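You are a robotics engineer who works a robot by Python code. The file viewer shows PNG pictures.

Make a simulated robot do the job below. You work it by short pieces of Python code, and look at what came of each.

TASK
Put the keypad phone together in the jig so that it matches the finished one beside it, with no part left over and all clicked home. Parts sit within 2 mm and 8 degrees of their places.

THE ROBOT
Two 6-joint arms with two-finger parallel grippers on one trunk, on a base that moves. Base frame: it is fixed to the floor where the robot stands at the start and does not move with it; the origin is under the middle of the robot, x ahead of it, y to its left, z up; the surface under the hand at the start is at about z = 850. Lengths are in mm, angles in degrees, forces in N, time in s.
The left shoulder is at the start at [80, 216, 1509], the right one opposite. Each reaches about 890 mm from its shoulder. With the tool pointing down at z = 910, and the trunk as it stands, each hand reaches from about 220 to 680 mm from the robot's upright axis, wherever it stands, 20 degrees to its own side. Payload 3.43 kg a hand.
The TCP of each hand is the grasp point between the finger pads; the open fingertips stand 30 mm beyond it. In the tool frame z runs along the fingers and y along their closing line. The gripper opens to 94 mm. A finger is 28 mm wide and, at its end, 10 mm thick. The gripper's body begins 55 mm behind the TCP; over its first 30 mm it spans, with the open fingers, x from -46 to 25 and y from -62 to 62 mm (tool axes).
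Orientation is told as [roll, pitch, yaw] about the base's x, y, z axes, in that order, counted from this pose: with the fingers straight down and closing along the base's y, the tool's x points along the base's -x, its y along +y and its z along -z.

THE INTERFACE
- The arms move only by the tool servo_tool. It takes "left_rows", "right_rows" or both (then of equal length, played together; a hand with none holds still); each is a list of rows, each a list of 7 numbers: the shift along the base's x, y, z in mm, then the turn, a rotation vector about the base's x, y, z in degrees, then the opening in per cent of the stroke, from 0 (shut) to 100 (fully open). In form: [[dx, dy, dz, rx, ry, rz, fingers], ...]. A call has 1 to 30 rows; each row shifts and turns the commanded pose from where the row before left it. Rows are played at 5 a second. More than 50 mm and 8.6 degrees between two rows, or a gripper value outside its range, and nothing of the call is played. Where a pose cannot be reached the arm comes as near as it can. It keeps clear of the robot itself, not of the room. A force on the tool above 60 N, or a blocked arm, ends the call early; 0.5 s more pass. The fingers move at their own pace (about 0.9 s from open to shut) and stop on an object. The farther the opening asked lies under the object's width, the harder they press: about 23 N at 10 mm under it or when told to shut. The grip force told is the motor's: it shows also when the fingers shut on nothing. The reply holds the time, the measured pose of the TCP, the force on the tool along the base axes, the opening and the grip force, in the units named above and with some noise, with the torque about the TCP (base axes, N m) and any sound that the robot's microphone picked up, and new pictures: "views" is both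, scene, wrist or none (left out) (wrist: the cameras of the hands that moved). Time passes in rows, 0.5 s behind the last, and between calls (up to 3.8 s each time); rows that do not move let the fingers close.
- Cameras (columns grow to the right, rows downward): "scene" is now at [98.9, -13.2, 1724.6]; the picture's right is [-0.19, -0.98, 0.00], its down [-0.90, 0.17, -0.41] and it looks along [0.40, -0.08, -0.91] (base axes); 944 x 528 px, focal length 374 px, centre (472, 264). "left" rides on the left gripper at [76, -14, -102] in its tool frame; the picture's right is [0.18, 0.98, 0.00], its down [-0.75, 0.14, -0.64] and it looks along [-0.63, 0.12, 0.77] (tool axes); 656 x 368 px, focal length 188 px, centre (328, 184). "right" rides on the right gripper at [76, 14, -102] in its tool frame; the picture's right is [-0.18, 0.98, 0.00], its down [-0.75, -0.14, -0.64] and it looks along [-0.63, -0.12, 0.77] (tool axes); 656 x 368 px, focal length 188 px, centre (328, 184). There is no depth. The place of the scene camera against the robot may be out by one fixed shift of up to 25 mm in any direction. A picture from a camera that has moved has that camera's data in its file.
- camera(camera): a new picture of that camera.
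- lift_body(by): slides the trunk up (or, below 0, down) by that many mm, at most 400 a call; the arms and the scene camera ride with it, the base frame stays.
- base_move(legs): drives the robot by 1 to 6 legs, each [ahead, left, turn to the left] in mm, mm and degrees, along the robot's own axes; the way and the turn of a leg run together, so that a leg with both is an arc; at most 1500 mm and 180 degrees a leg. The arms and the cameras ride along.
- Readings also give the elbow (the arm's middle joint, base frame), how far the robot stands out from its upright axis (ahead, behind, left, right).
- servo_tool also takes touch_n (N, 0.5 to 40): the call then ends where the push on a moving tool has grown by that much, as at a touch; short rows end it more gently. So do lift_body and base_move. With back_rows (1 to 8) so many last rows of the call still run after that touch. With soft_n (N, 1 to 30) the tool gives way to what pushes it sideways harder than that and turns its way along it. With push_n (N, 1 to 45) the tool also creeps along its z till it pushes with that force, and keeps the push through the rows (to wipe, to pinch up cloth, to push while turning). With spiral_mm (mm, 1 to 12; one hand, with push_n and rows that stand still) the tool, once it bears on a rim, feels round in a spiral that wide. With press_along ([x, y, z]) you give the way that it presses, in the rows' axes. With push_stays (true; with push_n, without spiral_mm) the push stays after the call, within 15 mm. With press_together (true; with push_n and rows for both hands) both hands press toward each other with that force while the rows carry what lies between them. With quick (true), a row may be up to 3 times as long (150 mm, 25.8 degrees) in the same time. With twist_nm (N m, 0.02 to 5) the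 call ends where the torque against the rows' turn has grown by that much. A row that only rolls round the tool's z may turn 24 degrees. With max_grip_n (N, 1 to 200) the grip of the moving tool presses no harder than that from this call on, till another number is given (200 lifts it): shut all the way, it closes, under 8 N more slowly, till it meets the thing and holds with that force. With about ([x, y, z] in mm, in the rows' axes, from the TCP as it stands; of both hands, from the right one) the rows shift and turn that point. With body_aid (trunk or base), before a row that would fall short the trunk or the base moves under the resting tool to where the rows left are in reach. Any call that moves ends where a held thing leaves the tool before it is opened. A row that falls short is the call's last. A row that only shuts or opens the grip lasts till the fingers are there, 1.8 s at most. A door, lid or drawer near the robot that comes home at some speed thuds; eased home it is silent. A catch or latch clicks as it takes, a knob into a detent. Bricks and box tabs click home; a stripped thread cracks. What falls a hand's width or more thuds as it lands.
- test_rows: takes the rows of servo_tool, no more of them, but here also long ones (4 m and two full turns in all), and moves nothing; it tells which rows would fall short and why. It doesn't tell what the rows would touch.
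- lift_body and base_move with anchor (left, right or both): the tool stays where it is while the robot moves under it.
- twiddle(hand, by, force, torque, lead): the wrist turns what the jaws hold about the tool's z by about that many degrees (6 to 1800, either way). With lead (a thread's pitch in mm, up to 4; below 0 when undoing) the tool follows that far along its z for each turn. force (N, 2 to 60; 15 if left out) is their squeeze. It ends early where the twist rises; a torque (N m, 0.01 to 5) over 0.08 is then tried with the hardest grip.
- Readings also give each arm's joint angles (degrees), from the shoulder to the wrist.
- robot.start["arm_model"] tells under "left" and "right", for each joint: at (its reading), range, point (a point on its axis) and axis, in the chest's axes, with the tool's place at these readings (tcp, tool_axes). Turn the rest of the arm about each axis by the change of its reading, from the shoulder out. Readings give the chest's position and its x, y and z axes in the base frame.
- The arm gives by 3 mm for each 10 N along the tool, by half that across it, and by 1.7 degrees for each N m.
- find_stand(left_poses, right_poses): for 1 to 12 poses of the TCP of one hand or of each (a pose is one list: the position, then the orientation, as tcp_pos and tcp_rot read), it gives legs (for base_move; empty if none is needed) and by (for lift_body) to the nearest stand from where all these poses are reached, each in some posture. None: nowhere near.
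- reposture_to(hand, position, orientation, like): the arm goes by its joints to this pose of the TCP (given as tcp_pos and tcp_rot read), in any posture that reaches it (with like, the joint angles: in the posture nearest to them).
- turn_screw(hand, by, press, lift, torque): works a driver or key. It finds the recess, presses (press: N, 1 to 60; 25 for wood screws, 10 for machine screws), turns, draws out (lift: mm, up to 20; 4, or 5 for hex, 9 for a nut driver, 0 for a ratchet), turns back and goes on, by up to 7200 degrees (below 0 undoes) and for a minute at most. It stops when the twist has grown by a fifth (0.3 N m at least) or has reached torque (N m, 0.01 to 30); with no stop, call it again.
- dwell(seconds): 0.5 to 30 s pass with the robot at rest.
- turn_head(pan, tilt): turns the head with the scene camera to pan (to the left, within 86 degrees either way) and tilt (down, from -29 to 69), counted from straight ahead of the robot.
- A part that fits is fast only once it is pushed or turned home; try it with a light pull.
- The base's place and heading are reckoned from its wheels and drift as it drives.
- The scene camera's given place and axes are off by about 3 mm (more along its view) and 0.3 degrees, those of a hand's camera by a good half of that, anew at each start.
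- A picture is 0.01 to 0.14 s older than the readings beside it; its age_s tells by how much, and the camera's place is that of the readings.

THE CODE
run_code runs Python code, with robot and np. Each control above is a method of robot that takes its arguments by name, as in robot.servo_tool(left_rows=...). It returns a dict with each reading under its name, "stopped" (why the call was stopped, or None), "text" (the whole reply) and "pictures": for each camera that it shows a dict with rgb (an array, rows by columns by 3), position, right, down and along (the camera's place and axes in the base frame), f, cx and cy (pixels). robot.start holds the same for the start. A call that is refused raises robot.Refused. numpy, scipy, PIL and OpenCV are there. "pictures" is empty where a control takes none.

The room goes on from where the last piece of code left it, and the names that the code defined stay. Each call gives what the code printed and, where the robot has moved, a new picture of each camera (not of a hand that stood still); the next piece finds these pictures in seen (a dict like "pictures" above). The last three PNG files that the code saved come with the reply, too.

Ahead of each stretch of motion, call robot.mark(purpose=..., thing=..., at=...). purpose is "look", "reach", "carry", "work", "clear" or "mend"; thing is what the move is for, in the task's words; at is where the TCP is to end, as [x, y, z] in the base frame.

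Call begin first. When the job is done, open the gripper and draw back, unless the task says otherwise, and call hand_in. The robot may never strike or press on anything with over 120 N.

Request:
begin()

```text
The code runs in /workdir/runs/start0.
t: 0.0
left_tcp_pos: [605.8, 199.3, 1072.1]
left_tcp_rot: [0.0, 0.0, 0.1]
left_force: [0.1, -0.2, -0.2]
left_wrist_torque: [0.07, 0.01, 0.0]
left_gripper_width: 94.3
left_finger_force: 0.0
left_joint angles: [-1.7, 29.9, 0.0, 78.5, 0.0, -108.4, 1.7]
left_elbow: [293.1, 210.1, 1214.1]
right_tcp_pos: [542.7, -265.0, 1073.1]
right_tcp_rot: [0.0, 0.1, 0.0]
right_force: [0.7, -0.1, -1.2]
right_wrist_torque: [-0.01, 0.02, -0.01]
right_gripper_width: 94.2
right_finger_force: 0.1
right_joint angles: [6.0, 20.4, 0.0, 93.8, 0.0, -114.2, -6.1]
right_elbow: [237.1, -231.8, 1183.6]
trunk travel left (down, up): [-840.0, 0.0]
robot x, y, heading: [-3.7, -2.1, 0.2]
stands out: [652.0, 332.0, 304.0, 327.0]
chest position: [0.8, 1.5, 1509.2]
chest axes: [[1.0, 0.0, -0.0003], [0.0, 1.0, 0.0], [0.0003, 0.0, 1.0]]
head pan, tilt: [-10.9, 66.0]
at 0 s; pictures: scene, right, left
```

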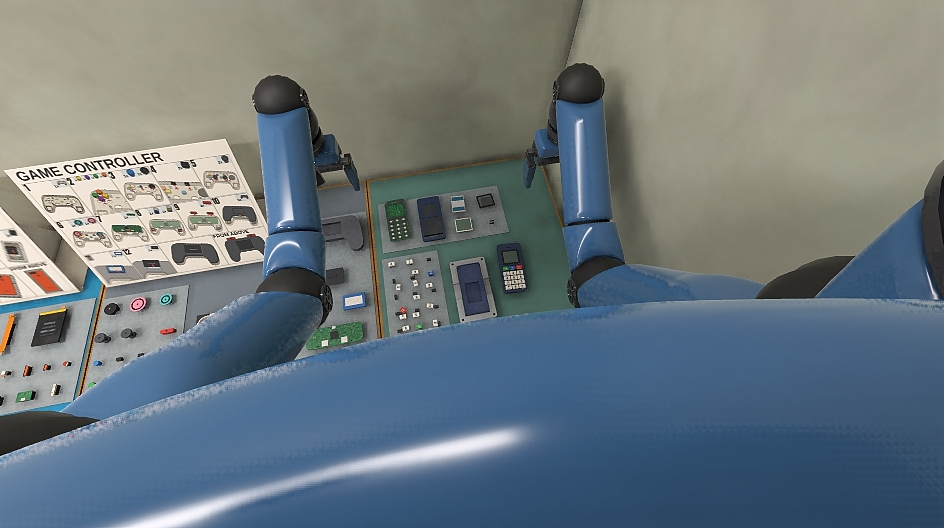

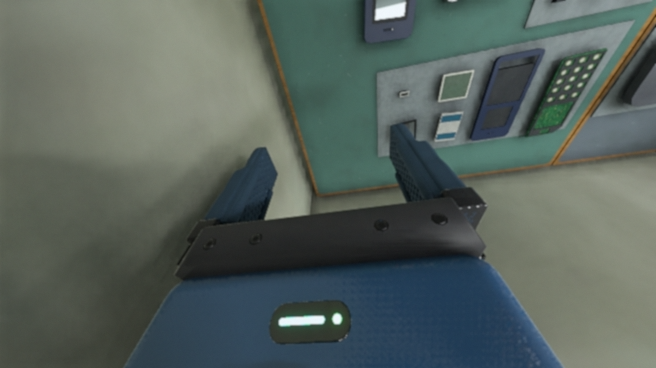

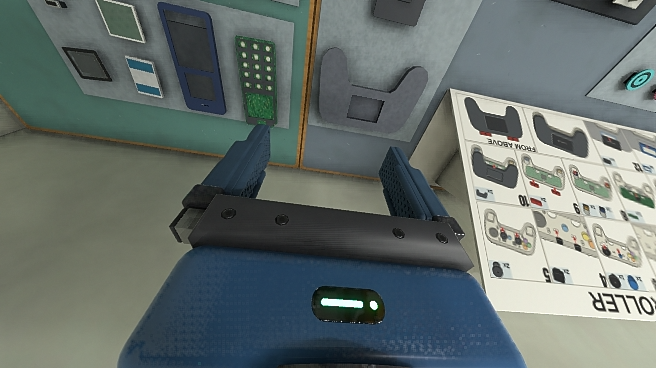

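```python
import os, json
from PIL import Image
print(os.getcwd(), os.listdir('.'))
S=robot.start
print(S.keys())
for k,p in S['pictures'].items():
    print(k,{a:b for a,b in p.items() if a!='rgb'})
print(json.dumps(S['arm_model'],default=str))
print(S['text'])
def crop(p,box,s,name):
    rgb=p['rgb'] if isinstance(p,dict) else p
    im=Image.fromarray(np.asarray(rgb).astype(np.uint8)).crop(box)
    im=im.resize((im.width*s,im.height*s),Image.LANCZOS); im.save(name)
crop(S['pictures']['scene'],(360,170,580,350),6,'a.png')
```

```text
/workdir/runs/start0 ['now.json', '.link', '.new', '.mark', '.shown', 'printed.txt', 'pics']
dict_keys(['stopped', 'text', 't', 'left_tcp_pos', 'left_tcp_rot', 'left_force', 'left_wrist_torque', 'left_gripper_width', 'left_finger_force', 'left_joint angles', 'left_elbow', 'right_tcp_pos', 'right_tcp_rot', 'right_force', 'right_wrist_torque', 'right_gripper_width', 'right_finger_force', 'right_joint angles', 'right_elbow', 'trunk travel left (down, up)', 'robot x, y, heading', 'stands out', 'chest position', 'chest axes', 'head pan, tilt', 'pictures', 'arm_model'])
scene {'position': array([  98.9,  -13.2, 1724.6]), 'right': array([-0.189, -0.982,  0.   ]), 'down': array([-0.8972,  0.1726, -0.4065]), 'along': array([ 0.3992, -0.0769, -0.9136]), 'f': 373.7, 'cx': 472.0, 'cy': 264.0, 'age_s': 0.037}
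right {'position': array([ 468.2, -250. , 1174.8]), 'right': array([1.831e-01, 9.831e-01, 8.000e-04]), 'down': array([ 0.7531, -0.1408,  0.6427]), 'along': array([ 0.632 , -0.117 , -0.7661]), 'f': 187.5, 'cx': 328.0, 'cy': 184.0, 'age_s': 0.017}
left {'position': array([ 529.5,  185.2, 1175.3]), 'right': array([-0.1841,  0.9829, -0.0013]), 'down': array([0.7536, 0.142 , 0.6419]), 'along': array([ 0.6311,  0.1171, -0.7668]), 'f': 187.5, 'cx': 328.0, 'cy': 184.0, 'age_s': 0.032}
{"left": {"at": [-1.71, 29.95, 0.0, 78.46, 0.0, -108.4, 1.7], "range": [[-107.0, 107.0], [-66.0, 124.0], [0.0, 0.0], [2.0, 147.0], [-164.0, 164.0], [-115.0, 115.0], [-172.0, 172.0]], "point": [[79.6, 215.7, 102.1], [79.6, 215.7, 0.2], [133.9, 214.0, -94.0], [292.6, 209.3, -295.3], [400.6, 206.1, -298.3], [605.4, 200.0, -230.1], [605.4, 200.0, -300.1]], "axis": [[-0.0003, 0.0, 1.0], [-0.0298, -0.9996, 0.0], [0.0, 0.0, 0.0], [-0.0298, -0.9996, 0.0], [-0.9484, 0.0282, -0.316], [-0.0297, -0.9996, 0.0], [-0.0003, 0.0, 1.0]], "slides": [false, false, false, false, false, false, false], "tcp": [605.5, 200.0, -435.1], "tool_axes": [[-1.0, 0.0, -0.0003], [0.0, 1.0, 0.0], [0.0003, 0.0, -1.0]]}, "right": {"at": [6.05, 20.42, 0.0, 93.76, 0.0, -114.18, -6.05], "range": [[-107.0, 107.0], [-66.0, 124.0], [0.0, 0.0], [2.0, 147.0], [-164.0, 164.0], [-115.0, 115.0], [-172.0, 172.0]], "point": [[79.6, -215.6, 102.1], [79.6, -215.6, 0.2], [117.3, -219.6, -101.7], [239.9, -232.6, -326.5], [347.2, -244.0, -318.6], [543.1, -264.7, -230.1], [543.1, -264.7, -300.1]], "axis": [[0.0003, 0.0, -1.0], [-0.1054, -0.9944, 0.0], [0.0, 0.0, 0.0], [-0.1054, -0.9944, 0.0], [0.9071, -0.0961, 0.4098], [-0.1054, -0.9944, 0.0], [0.0002, -0.0001, -1.0]], "slides": [false, false, false, false, false, false, false], "tcp": [543.1, -264.7, -435.1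], "tool_axes": [[-1.0, 0.0, -0.0002], [0.0, 1.0, -0.0001], [0.0002, -0.0001, -1.0]]}}
t: 0.0
left_tcp_pos: [605.8, 199.3, 1072.1]
left_tcp_rot: [0.0, 0.0, 0.1]
left_force: [0.1, -0.2, -0.2]
left_wrist_torque: [0.07, 0.01, 0.0]
left_gripper_width: 94.3
left_finger_force: 0.0
left_joint angles: [-1.7, 29.9, 0.0, 78.5, 0.0, -108.4, 1.7]
left_elbow: [293.1, 210.1, 1214.1]
right_tcp_pos: [542.7, -265.0, 1073.1]
right_tcp_rot: [0.0, 0.1, 0.0]
right_force: [0.7, -0.1, -1.2]
right_wrist_torque: [-0.01, 0.02, -0.01]
right_gripper_width: 94.2
right_finger_force: 0.1
right_joint angles: [6.0, 20.4, 0.0, 93.8, 0.0, -114.2, -6.1]
right_elbow: [237.1, -231.8, 1183.6]
trunk travel left (down, up): [-840.0, 0.0]
robot x, y, heading: [-3.7, -2.1, 0.2]
stands out: [652.0, 332.0, 304.0, 327.0]
chest position: [0.8, 1.5, 1509.2]
chest axes: [[1.0, 0.0, -0.0003], [0.0, 1.0, 0.0], [0.0003, 0.0, 1.0]]
head pan, tilt: [-10.9, 66.0]
at 0 s; pictures: a.png
```

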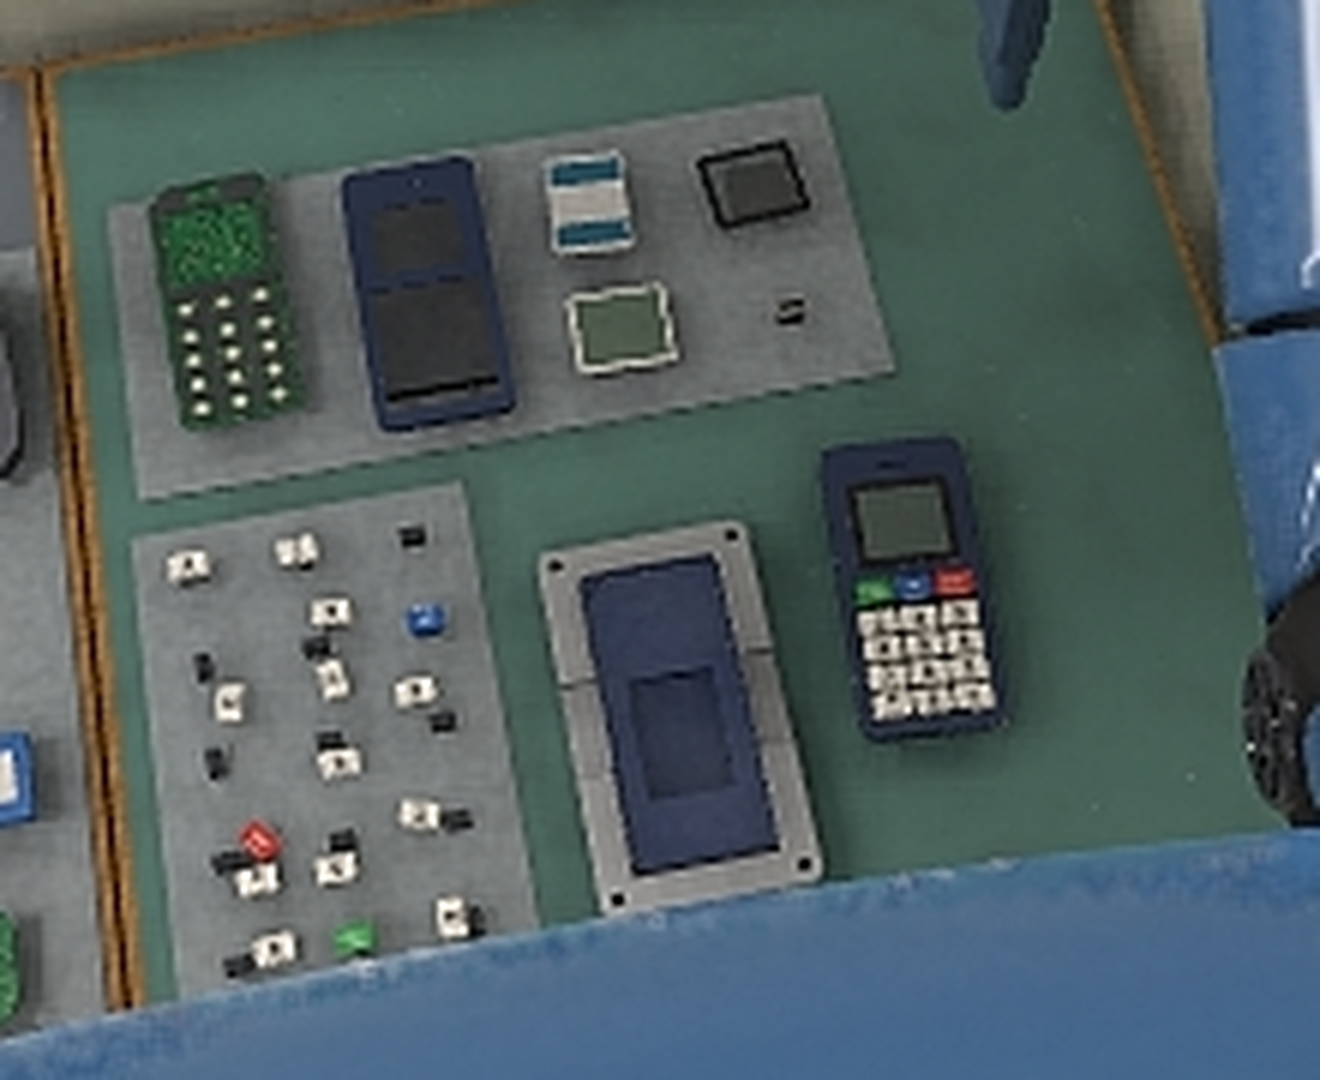

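```python
import cv2
from PIL import ImageDraw
def proj(p,P):
    P=np.asarray(P,float); d=P-np.asarray(p['position'])
    z=d@np.asarray(p['along'])
    return np.stack([p['cx']+p['f']*(d@np.asarray(p['right']))/z, p['cy']+p['f']*(d@np.asarray(p['down']))/z],-1)
def ray(p,u,v):
    return np.asarray(p['along'])+np.asarray(p['right'])*(u-p['cx'])/p['f']+np.asarray(p['down'])*(v-p['cy'])/p['f']
def hit(p,u,v,z):
    r=ray(p,u,v); o=np.asarray(p['position']); return o+r*(z-o[2])/r[2]
def ortho(p,x0,x1,y0,y1,z,s,interp=cv2.INTER_CUBIC):
    # picture: up=+x, left=+y ; s px per mm
    xs=x1-(np.arange(int(round((x1-x0)*s)))+.5)/s; ys=y1-(np.arange(int(round((y1-y0)*s)))+.5)/s
    X,Y=np.meshgrid(xs,ys,indexing='ij')
    uv=proj(p,np.stack([X,Y,np.full_like(X,z)],-1))-0.5
    return cv2.remap(np.asarray(p['rgb']).astype(np.float32),uv[...,0].astype(np.float32),uv[...,1].astype(np.float32),interp)
def grid(a,x0,x1,y0,y1,s,step=20,name=None,lines=False):
    im=Image.fromarray(np.clip(a,0,255).astype(np.uint8)); d=ImageDraw.Draw(im)
    for x in np.arange(np.ceil(x0/step)*step,x1,step):
        r=(x1-x)*s; d.line([(0,r),(im.width if lines else 10,r)],fill=(255,255,0)); d.text((12,r-5),'%g'%x,fill=(255,255,0))
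    for y in np.arange(np.ceil(y0/step)*step,y1,step):
        c=(y1-y)*s; d.line([(c,0),(c,im.height if lines else 10)],fill=(255,255,0)); d.text((c-8,12),'%g'%y,fill=(255,255,0))
    if name: im.save(name)
    return im
def show(p,x0,x1,y0,y1,z,s,name,step=20,lines=False):
    return grid(ortho(p,x0,x1,y0,y1,z,s),x0,x1,y0,y1,s,step,name,lines)
P0=S['pictures']
show(P0['scene'],280,800,-380,200,850,2,'a.png',50)
show(P0['left'],480,800,-250,200,850,3,'b.png',50)
show(P0['right'],420,800,-350,200,850,2.5,'c.png',50)
```

```text
at 0 s; pictures: a.png, b.png, c.png
```

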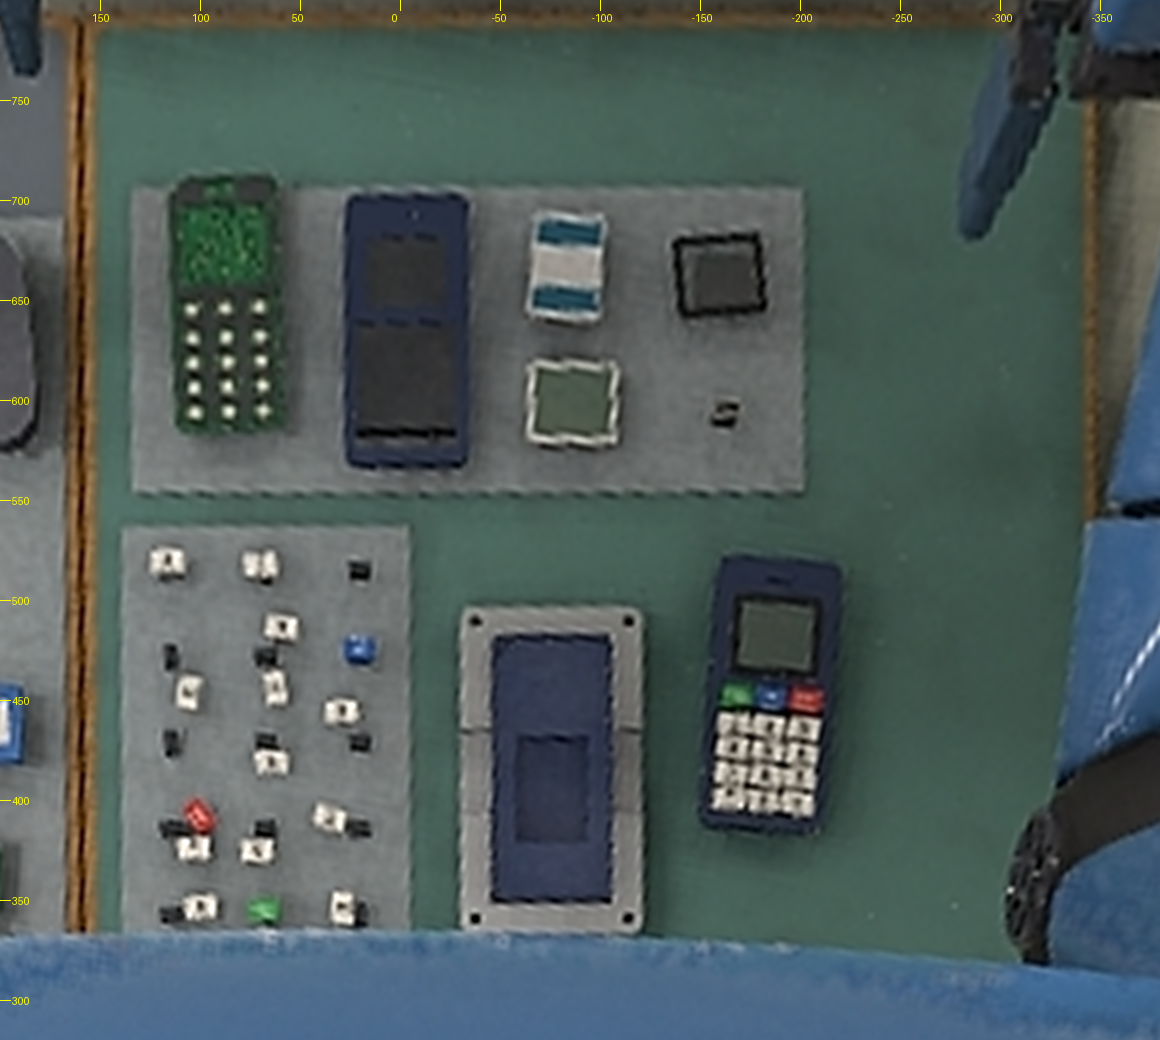

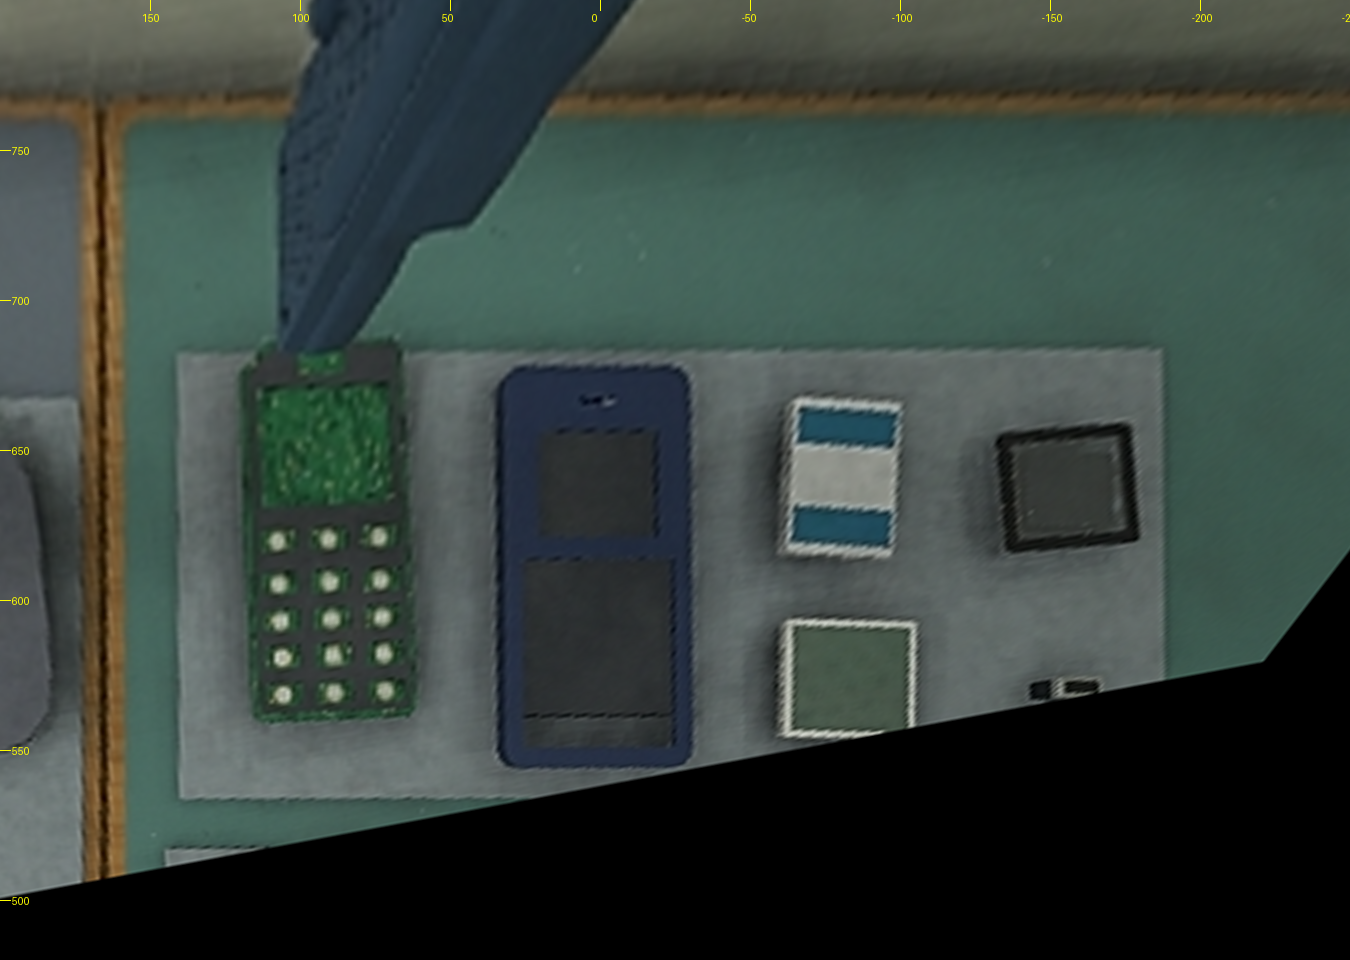

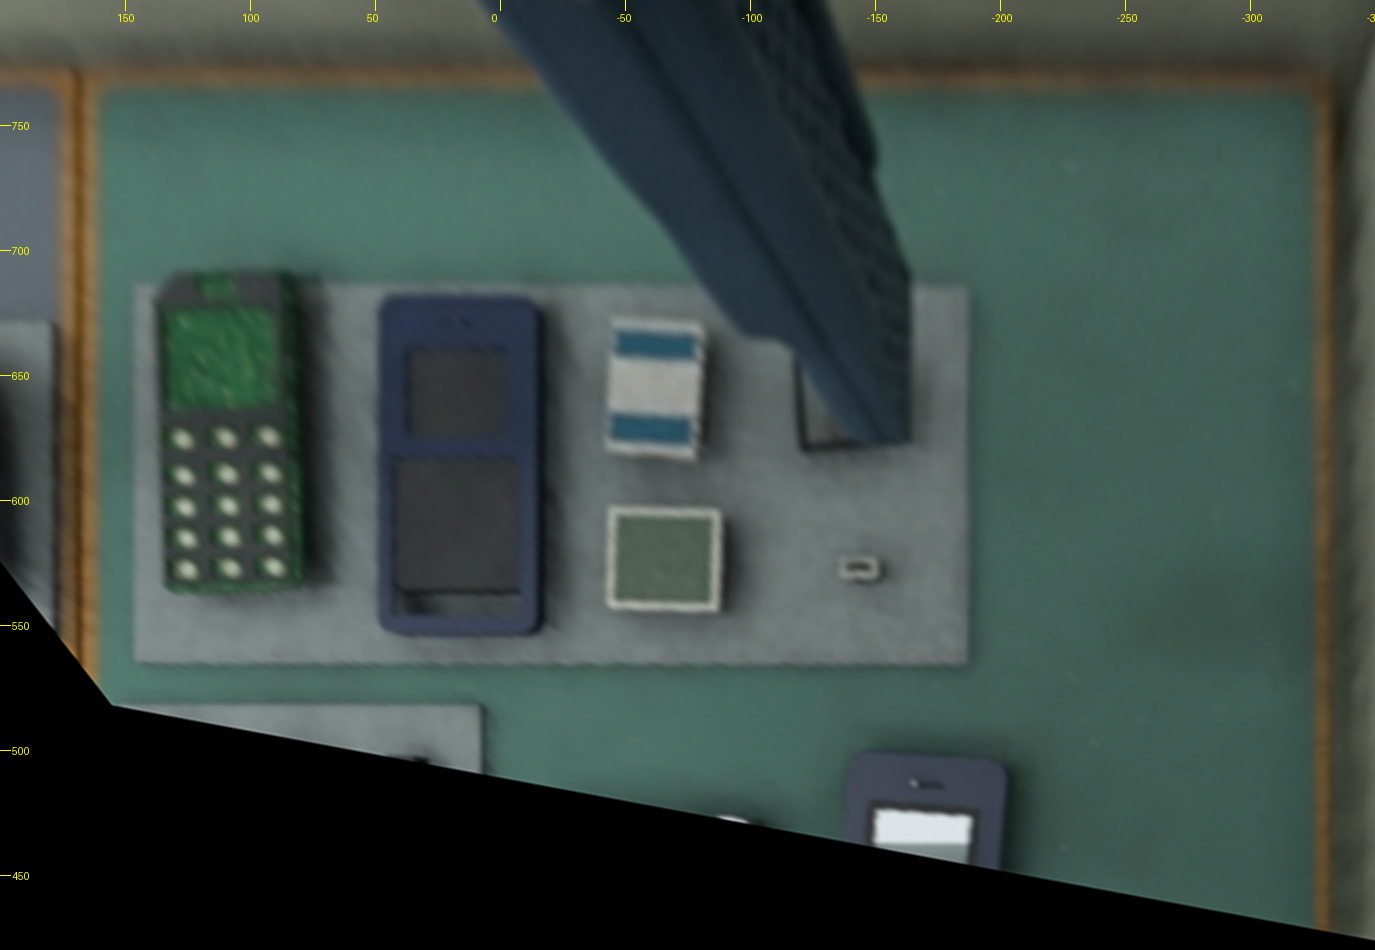

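```python
def snap(cam,n=6):
    ps=[robot.camera(camera=cam) for i in range(n)]
    q=[r['pictures'][cam] for r in ps]
    p=dict(q[-1]); p['rgb']=np.mean([np.asarray(a['rgb'],float) for a in q],0)
    for k in ('position','right','down','along'): p[k]=np.mean([a[k] for a in q],0)
    p['sd']=np.std([a['position'] for a in q],0); p['raw']=q; p['reply']=ps
    return p
sc0=snap('scene',10); l0=snap('left',8); r0=snap('right',8)
print(sc0['reply'][-1]['text'])
print(sc0['sd'],l0['sd'],r0['sd'])
print([a['position'] for a in l0['raw']])
print(np.std([a['rgb'] for a in sc0['raw']],0).mean(),np.std([a['rgb'] for a in l0['raw']],0).mean())
show(sc0,320,560,-240,150,850,4,'a.png',20)
crop(l0,(30,0,310,140),5,'b.png')
crop(r0,(350,0,630,170),5,'c.png')
```

```text
taken
[1.42108547e-14 0.00000000e+00 0.00000000e+00] [0.00000000e+00 2.84217094e-14 0.00000000e+00] [5.68434189e-14 0.00000000e+00 0.00000000e+00]
[array([ 529.5,  185.2, 1175.3]), array([ 529.5,  185.2, 1175.3]), array([ 529.5,  185.2, 1175.3]), array([ 529.5,  185.2, 1175.3]), array([ 529.5,  185.2, 1175.3]), array([ 529.5,  185.2, 1175.3]), array([ 529.5,  185.2, 1175.3]), array([ 529.5,  185.2, 1175.3])]
0.7070220324895637 3.965494100179784
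at 0 s; pictures: a.png, b.png, c.png
```

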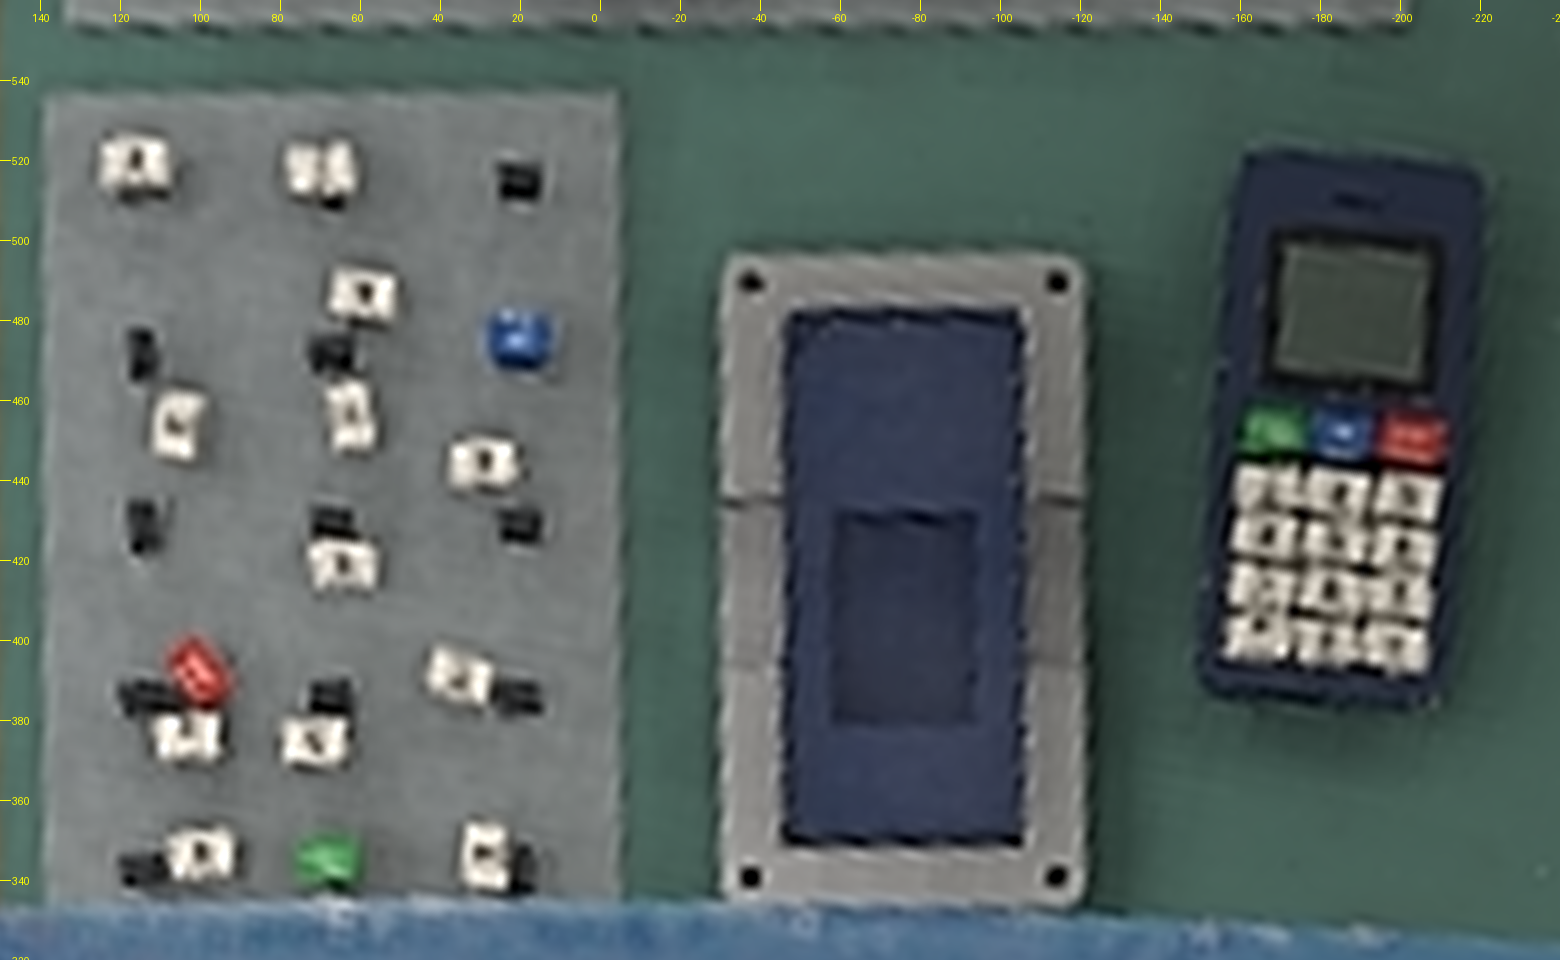

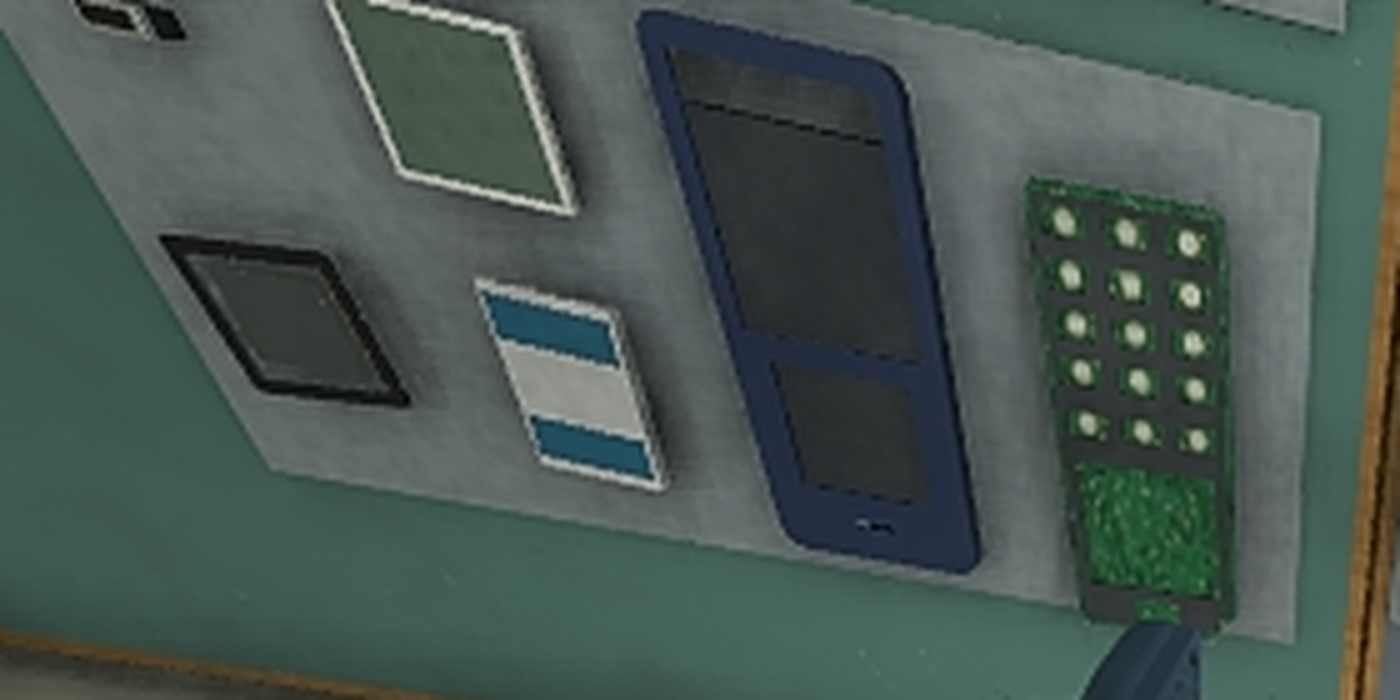

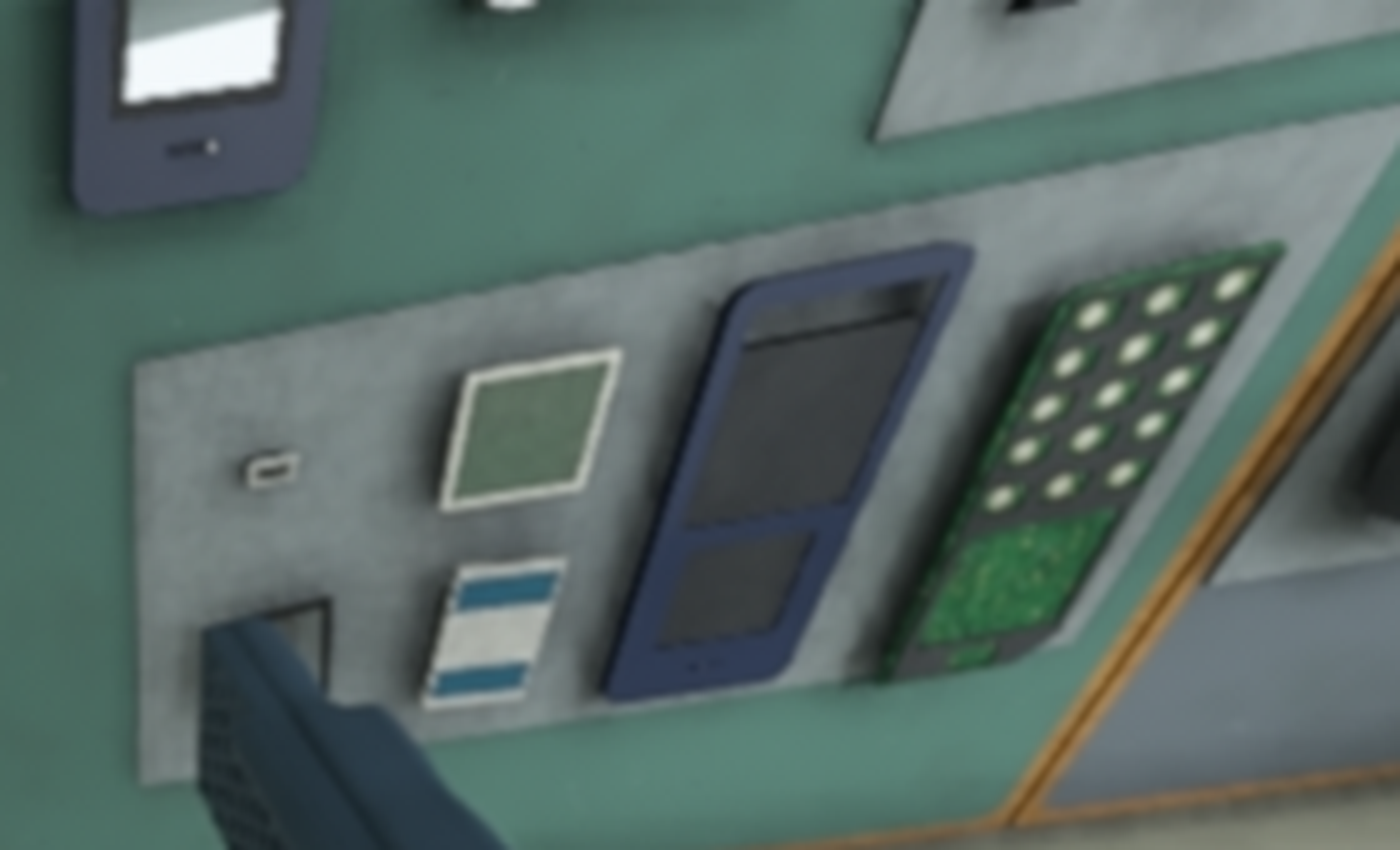

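```python
from scipy.spatial.transform import Rotation as Rot
R0=np.diag([-1.,1.,-1.])
def Rm(rpy): return Rot.from_euler('xyz',rpy,degrees=True).as_matrix()@R0
def overlay(p,segs,box,s,name,col=(255,0,0)):
    im=Image.fromarray(np.clip(p['rgb'],0,255).astype(np.uint8)).crop(box); im=im.resize((im.width*s,im.height*s),Image.BICUBIC)
    d=ImageDraw.Draw(im)
    for sg in segs:
        uv=(proj(p,np.array(sg))-np.array(box[:2]))*s
        d.line([tuple(a) for a in uv],fill=col)
    if name: im.save(name)
    return im
for h,p,n in (('left',l0,'a.png'),('right',r0,'b.png')):
    T=np.array(S[h+'_tcp_pos']);R=Rm(S[h+'_tcp_rot'])
    print(h,R.T@(p['position']-T),R.T@p['right'],R.T@p['down'],R.T@p['along'])
    segs=[]
    for sg in (1,-1):
        q=np.array([[14,47*sg,30],[-14,47*sg,30],[-14,57*sg,30],[14,57*sg,30],[14,47*sg,30],[14,47*sg,-20]])
        segs.append(q@R.T+T)
    overlay(p,segs,(170,100,500,250),5,n)
print(robot.find_stand(left_poses=[[620,97,890,0,0,0],[610,5,890,0,0,0],[395,-70,890,0,0,0],[395,-70,950,0,0,0],[320,70,882,0,0,0]],right_poses=[[642,-73,890,0,0,0],[638,-150,890,0,0,0],[395,-70,890,0,0,0],[395,-70,950,0,0,0]]))
```

```text
left [  76.32449292  -13.96680997 -103.2       ] [0.18238424 0.98321982 0.0013    ] [-0.75384669  0.1406845  -0.6419    ] [-0.63130342  0.11599834  0.7668    ]
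right [  74.67738642   15.         -101.56981814] [-0.18309832  0.9831     -0.00111957] [-0.75197713 -0.1408     -0.64401343] [-0.63333613 -0.117       0.76499579]
{'stopped': None, 'text': 'legs: None\nby: None', 'legs': None, 'by': None, 'pictures': {}}
at 0 s; pictures: scene, a.png, b.png
```

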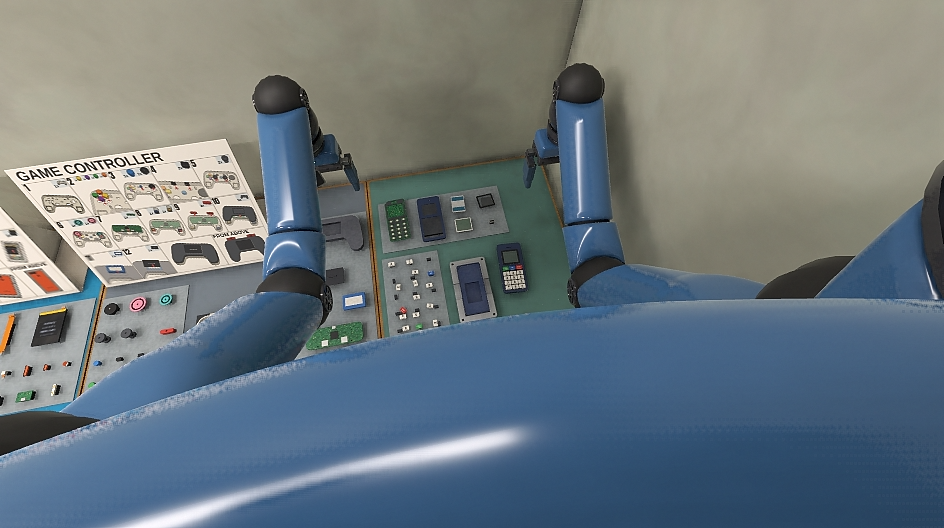

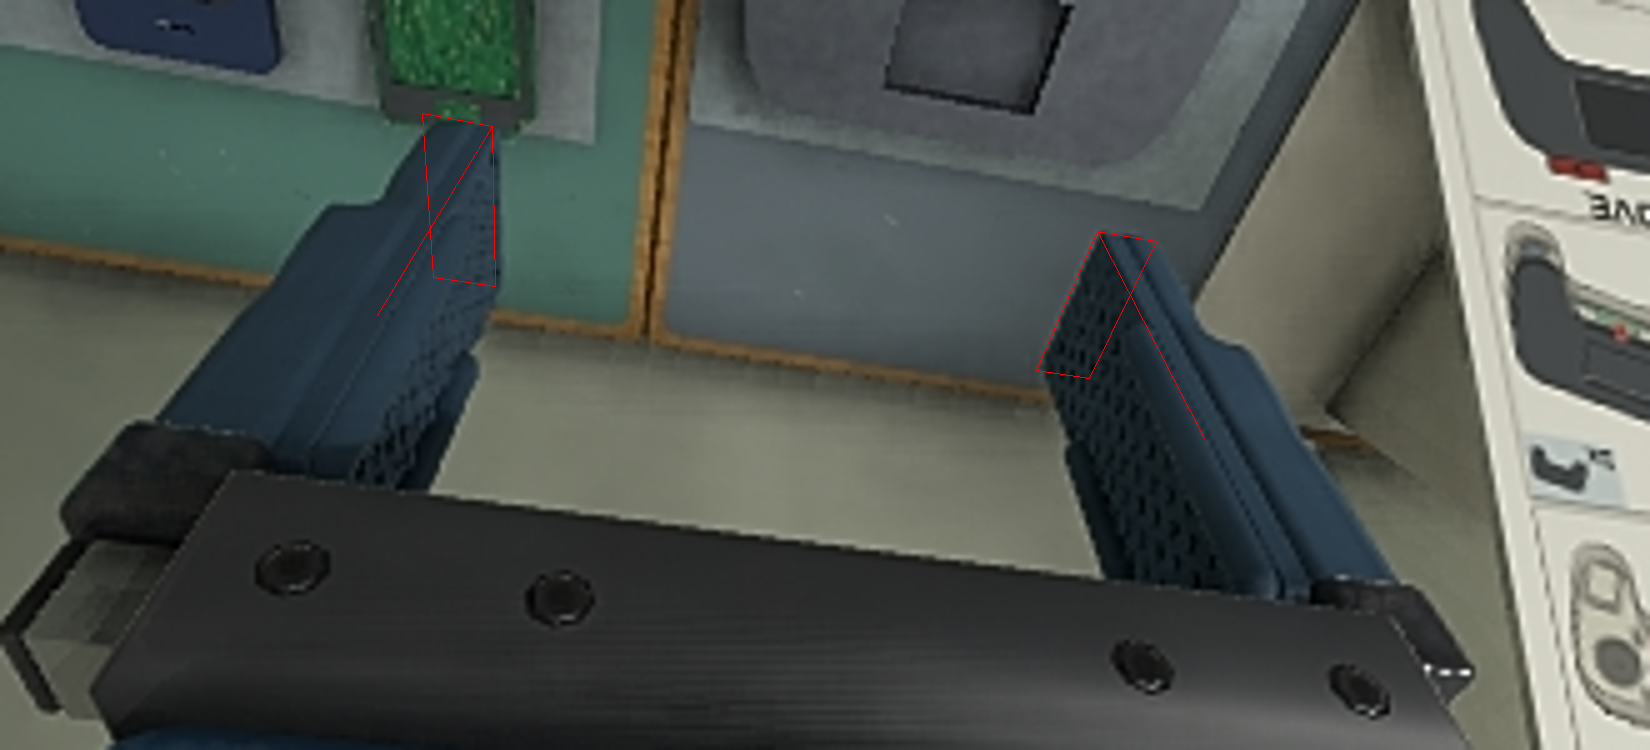

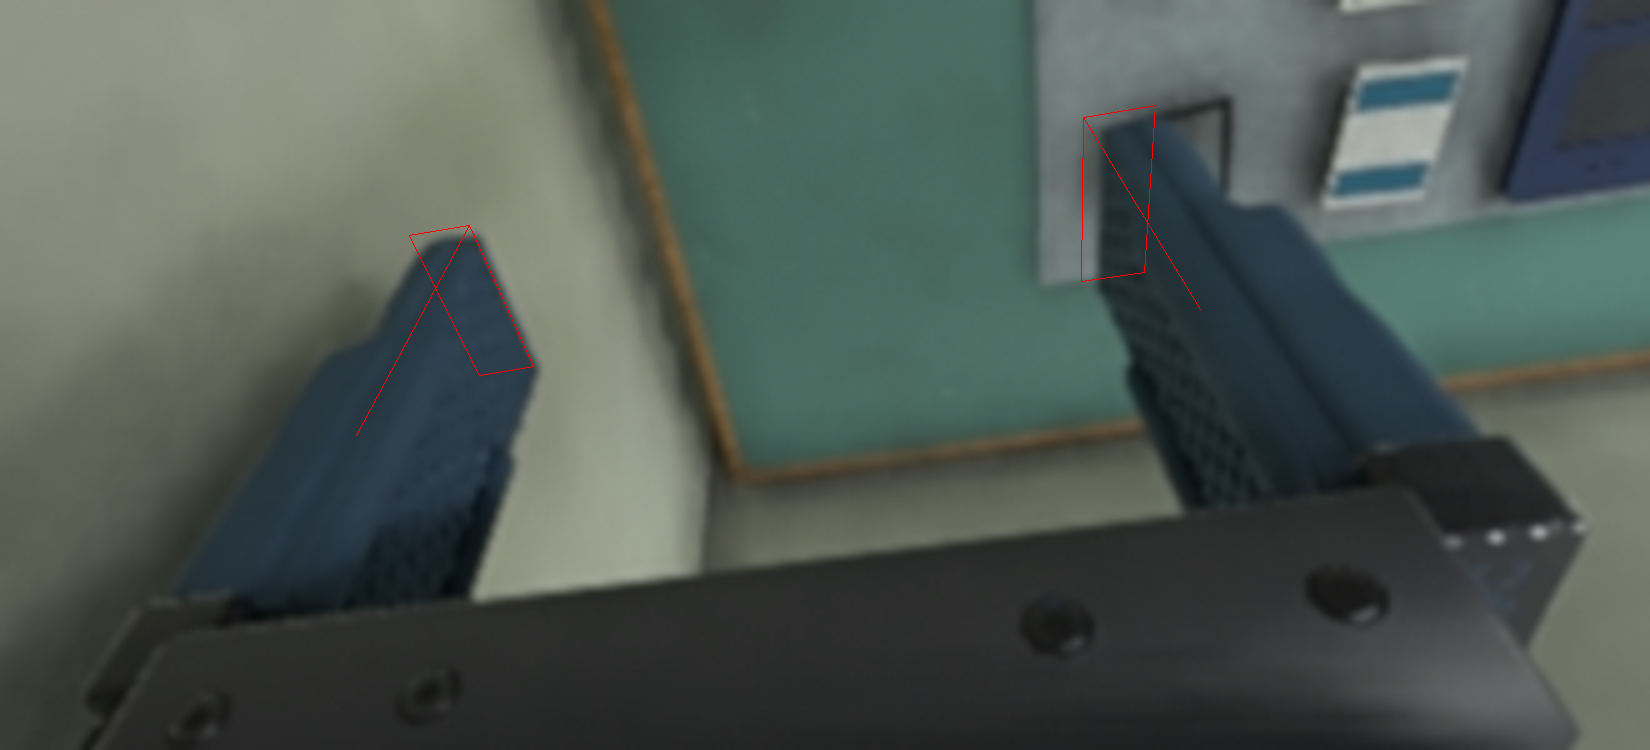

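```python
for nm,h,ps in [('pcb','left',[[620,97,890,0,0,0]]),('shell','left',[[610,5,890,0,0,0]]),('jig','left',[[395,-70,890,0,0,0]]),('jigup','left',[[395,-70,950,0,0,0]]),('nearkey','left',[[320,70,882,0,0,0]]),('nearkey90','left',[[320,70,882,0,0,90]]),('nearkey-90','left',[[320,70,882,0,0,-90]]),
  ('all left','left',[[620,97,890,0,0,0],[610,5,890,0,0,0],[395,-70,890,0,0,0],[395,-70,950,0,0,0],[320,70,882,0,0,0]]),
  ('bat','right',[[642,-73,890,0,0,0]]),('win','right',[[638,-150,890,0,0,0]]),('jig','right',[[395,-70,890,0,0,0]]),('jigup','right',[[395,-70,950,0,0,0]]),
  ('allright','right',[[642,-73,890,0,0,0],[638,-150,890,0,0,0],[395,-70,890,0,0,0],[395,-70,950,0,0,0]])]:
    r=robot.find_stand(**{h+'_poses':ps}); print(nm,h,r['legs'],r['by'])
def ik2(h,P,sh):
    sy=215.7+1.5 if h=='left' else -215.6+1.5
    r=np.hypot(P[0]-80.4,P[1]-sy); dz=P[2]+205-sh
    L1=np.hypot(np.hypot(213,6.4),295.5); L2=np.hypot(np.hypot(312.8,9.3),65.2)
    D=np.hypot(r,dz)
    if D>L1+L2: return None
    a=np.degrees(np.arctan2(dz,r)-np.arccos((L1**2+D*D-L2**2)/(2*L1*D)))
    fl=180-np.degrees(np.arccos((L1**2+L2**2-D*D)/(2*L1*L2)))
    return round(a+54.2+29.95,1), round(fl-66+78.46,1), round(-108.4-(a+fl-11.8),1)
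for sh in (1509,1450,1420,1400,1380):
    print(sh,[ik2('left',P,sh) for P in ([620,97,890],[610,5,890],[395,-70,890],[395,-70,950],[320,70,882],[320,115,930])])
    print('   ',[ik2('right',P,sh) for P in ([642,-73,890],[638,-150,890],[395,-70,890],[395,-70,950])])
```

```text
pcb left [[0.0, 0.0, -15.0]] -200.0
shell left [[0.0, 0.0, -15.0]] -200.0
jig left [] -100.0
jigup left [] -100.0
nearkey left [] 0.0
nearkey90 left [] 0.0
nearkey-90 left [] 0.0
all left left [[0.0, 0.0, -30.0]] 0.0
bat right [[0.0, 0.0, 15.0]] -200.0
win right [[0.0, 0.0, 15.0]] -200.0
jig right [] 0.0
jigup right [] 0.0
allright right [[0.0, 0.0, 30.0]] -100.0
1509 [None, None, (np.float64(12.3), np.float64(72.0), np.float64(-84.3)), (np.float64(11.1), np.float64(84.5), np.float64(-95.6)), (np.float64(-11.0), np.float64(97.0), np.float64(-85.9)), (np.float64(-15.1), np.float64(109.2), np.float64(-94.0))]
    [None, None, (np.float64(-1.1), np.float64(88.5), np.float64(-87.4)), (np.float64(-1.7), np.float64(100.0), np.float64(-98.3))]
1450 [(np.float64(36.3), np.float64(44.8), np.float64(-81.2)), (np.float64(42.2), np.float64(34.0), np.float64(-76.2)), (np.float64(11.1), np.float64(84.3), np.float64(-95.4)), (np.float64(11.8), np.float64(94.2), np.float64(-106.0)), (np.float64(-11.9), np.float64(108.4), np.float64(-96.5)), (np.float64(-14.7), np.float64(119.4), np.float64(-104.7))]
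    [(np.float64(46.3), np.float64(26.0), np.float64(-72.3)), (np.float64(38.9), np.float64(40.2), np.float64(-79.1)), (np.float64(-1.7), np.float64(99.8), np.float64(-98.1)), (np.float64(-0.6), np.float64(109.4), np.float64(-108.8))]
1420 [(np.float64(34.7), np.float64(53.3), np.float64(-87.9)), (np.float64(39.3), np.float64(45.1), np.float64(-84.3)), (np.float64(11.3), np.float64(89.5), np.float64(-100.8)), (np.float64(12.8), np.float64(98.3), np.float64(-111.1)), (np.float64(-11.7), np.float64(113.6), np.float64(-101.9)), (np.float64(-13.7), np.float64(124.1), np.float64(-110.3))]
    [(np.float64(41.9), np.float64(40.3), np.float64(-82.1)), (np.float64(36.8), np.float64(49.6), np.float64(-86.3)), (np.float64(-1.3), np.float64(104.8), np.float64(-103.5)), (np.float64(0.7), np.float64(113.6), np.float64(-114.3))]
1400 [(np.float64(34.2), np.float64(57.8), np.float64(-91.9)), (np.float64(38.3), np.float64(50.4), np.float64(-88.7)), (np.float64(11.6), np.float64(92.7), np.float64(-104.3)), (np.float64(13.7), np.float64(100.8), np.float64(-114.5)), (np.float64(-11.3), np.float64(116.8), np.float64(-105.5)), (np.float64(-12.8), np.float64(127.0), np.float64(-114.2))]
    [(np.float64(40.6), np.float64(46.3), np.float64(-86.9)), (np.float64(36.1), np.float64(54.4), np.float64(-90.5)), (np.float64(-0.9), np.float64(107.9), np.float64(-107.0)), (np.float64(1.8), np.float64(116.2), np.float64(-117.9))]
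1380 [(np.float64(34.0), np.float64(61.7), np.float64(-95.7)), (np.float64(37.8), np.float64(54.9), np.float64(-92.7)), (np.float64(12.1), np.float64(95.6), np.float64(-107.7)), (np.float64(14.7), np.float64(103.2), np.float64(-117.9)), (np.float64(-10.7), np.float64(119.9), np.float64(-109.3)), (np.float64(-11.6), np.float64(129.8), np.float64(-118.2))]
    [(np.float64(39.9), np.float64(51.2), np.float64(-91.1)), (np.float64(35.7), np.float64(58.6), np.float64(-94.4)), (np.float64(-0.2), np.float64(110.8), np.float64(-110.6)), (np.float64(3.0), np.float64(118.5), np.float64(-121.6))]
at 0 s; pictures: scene
```

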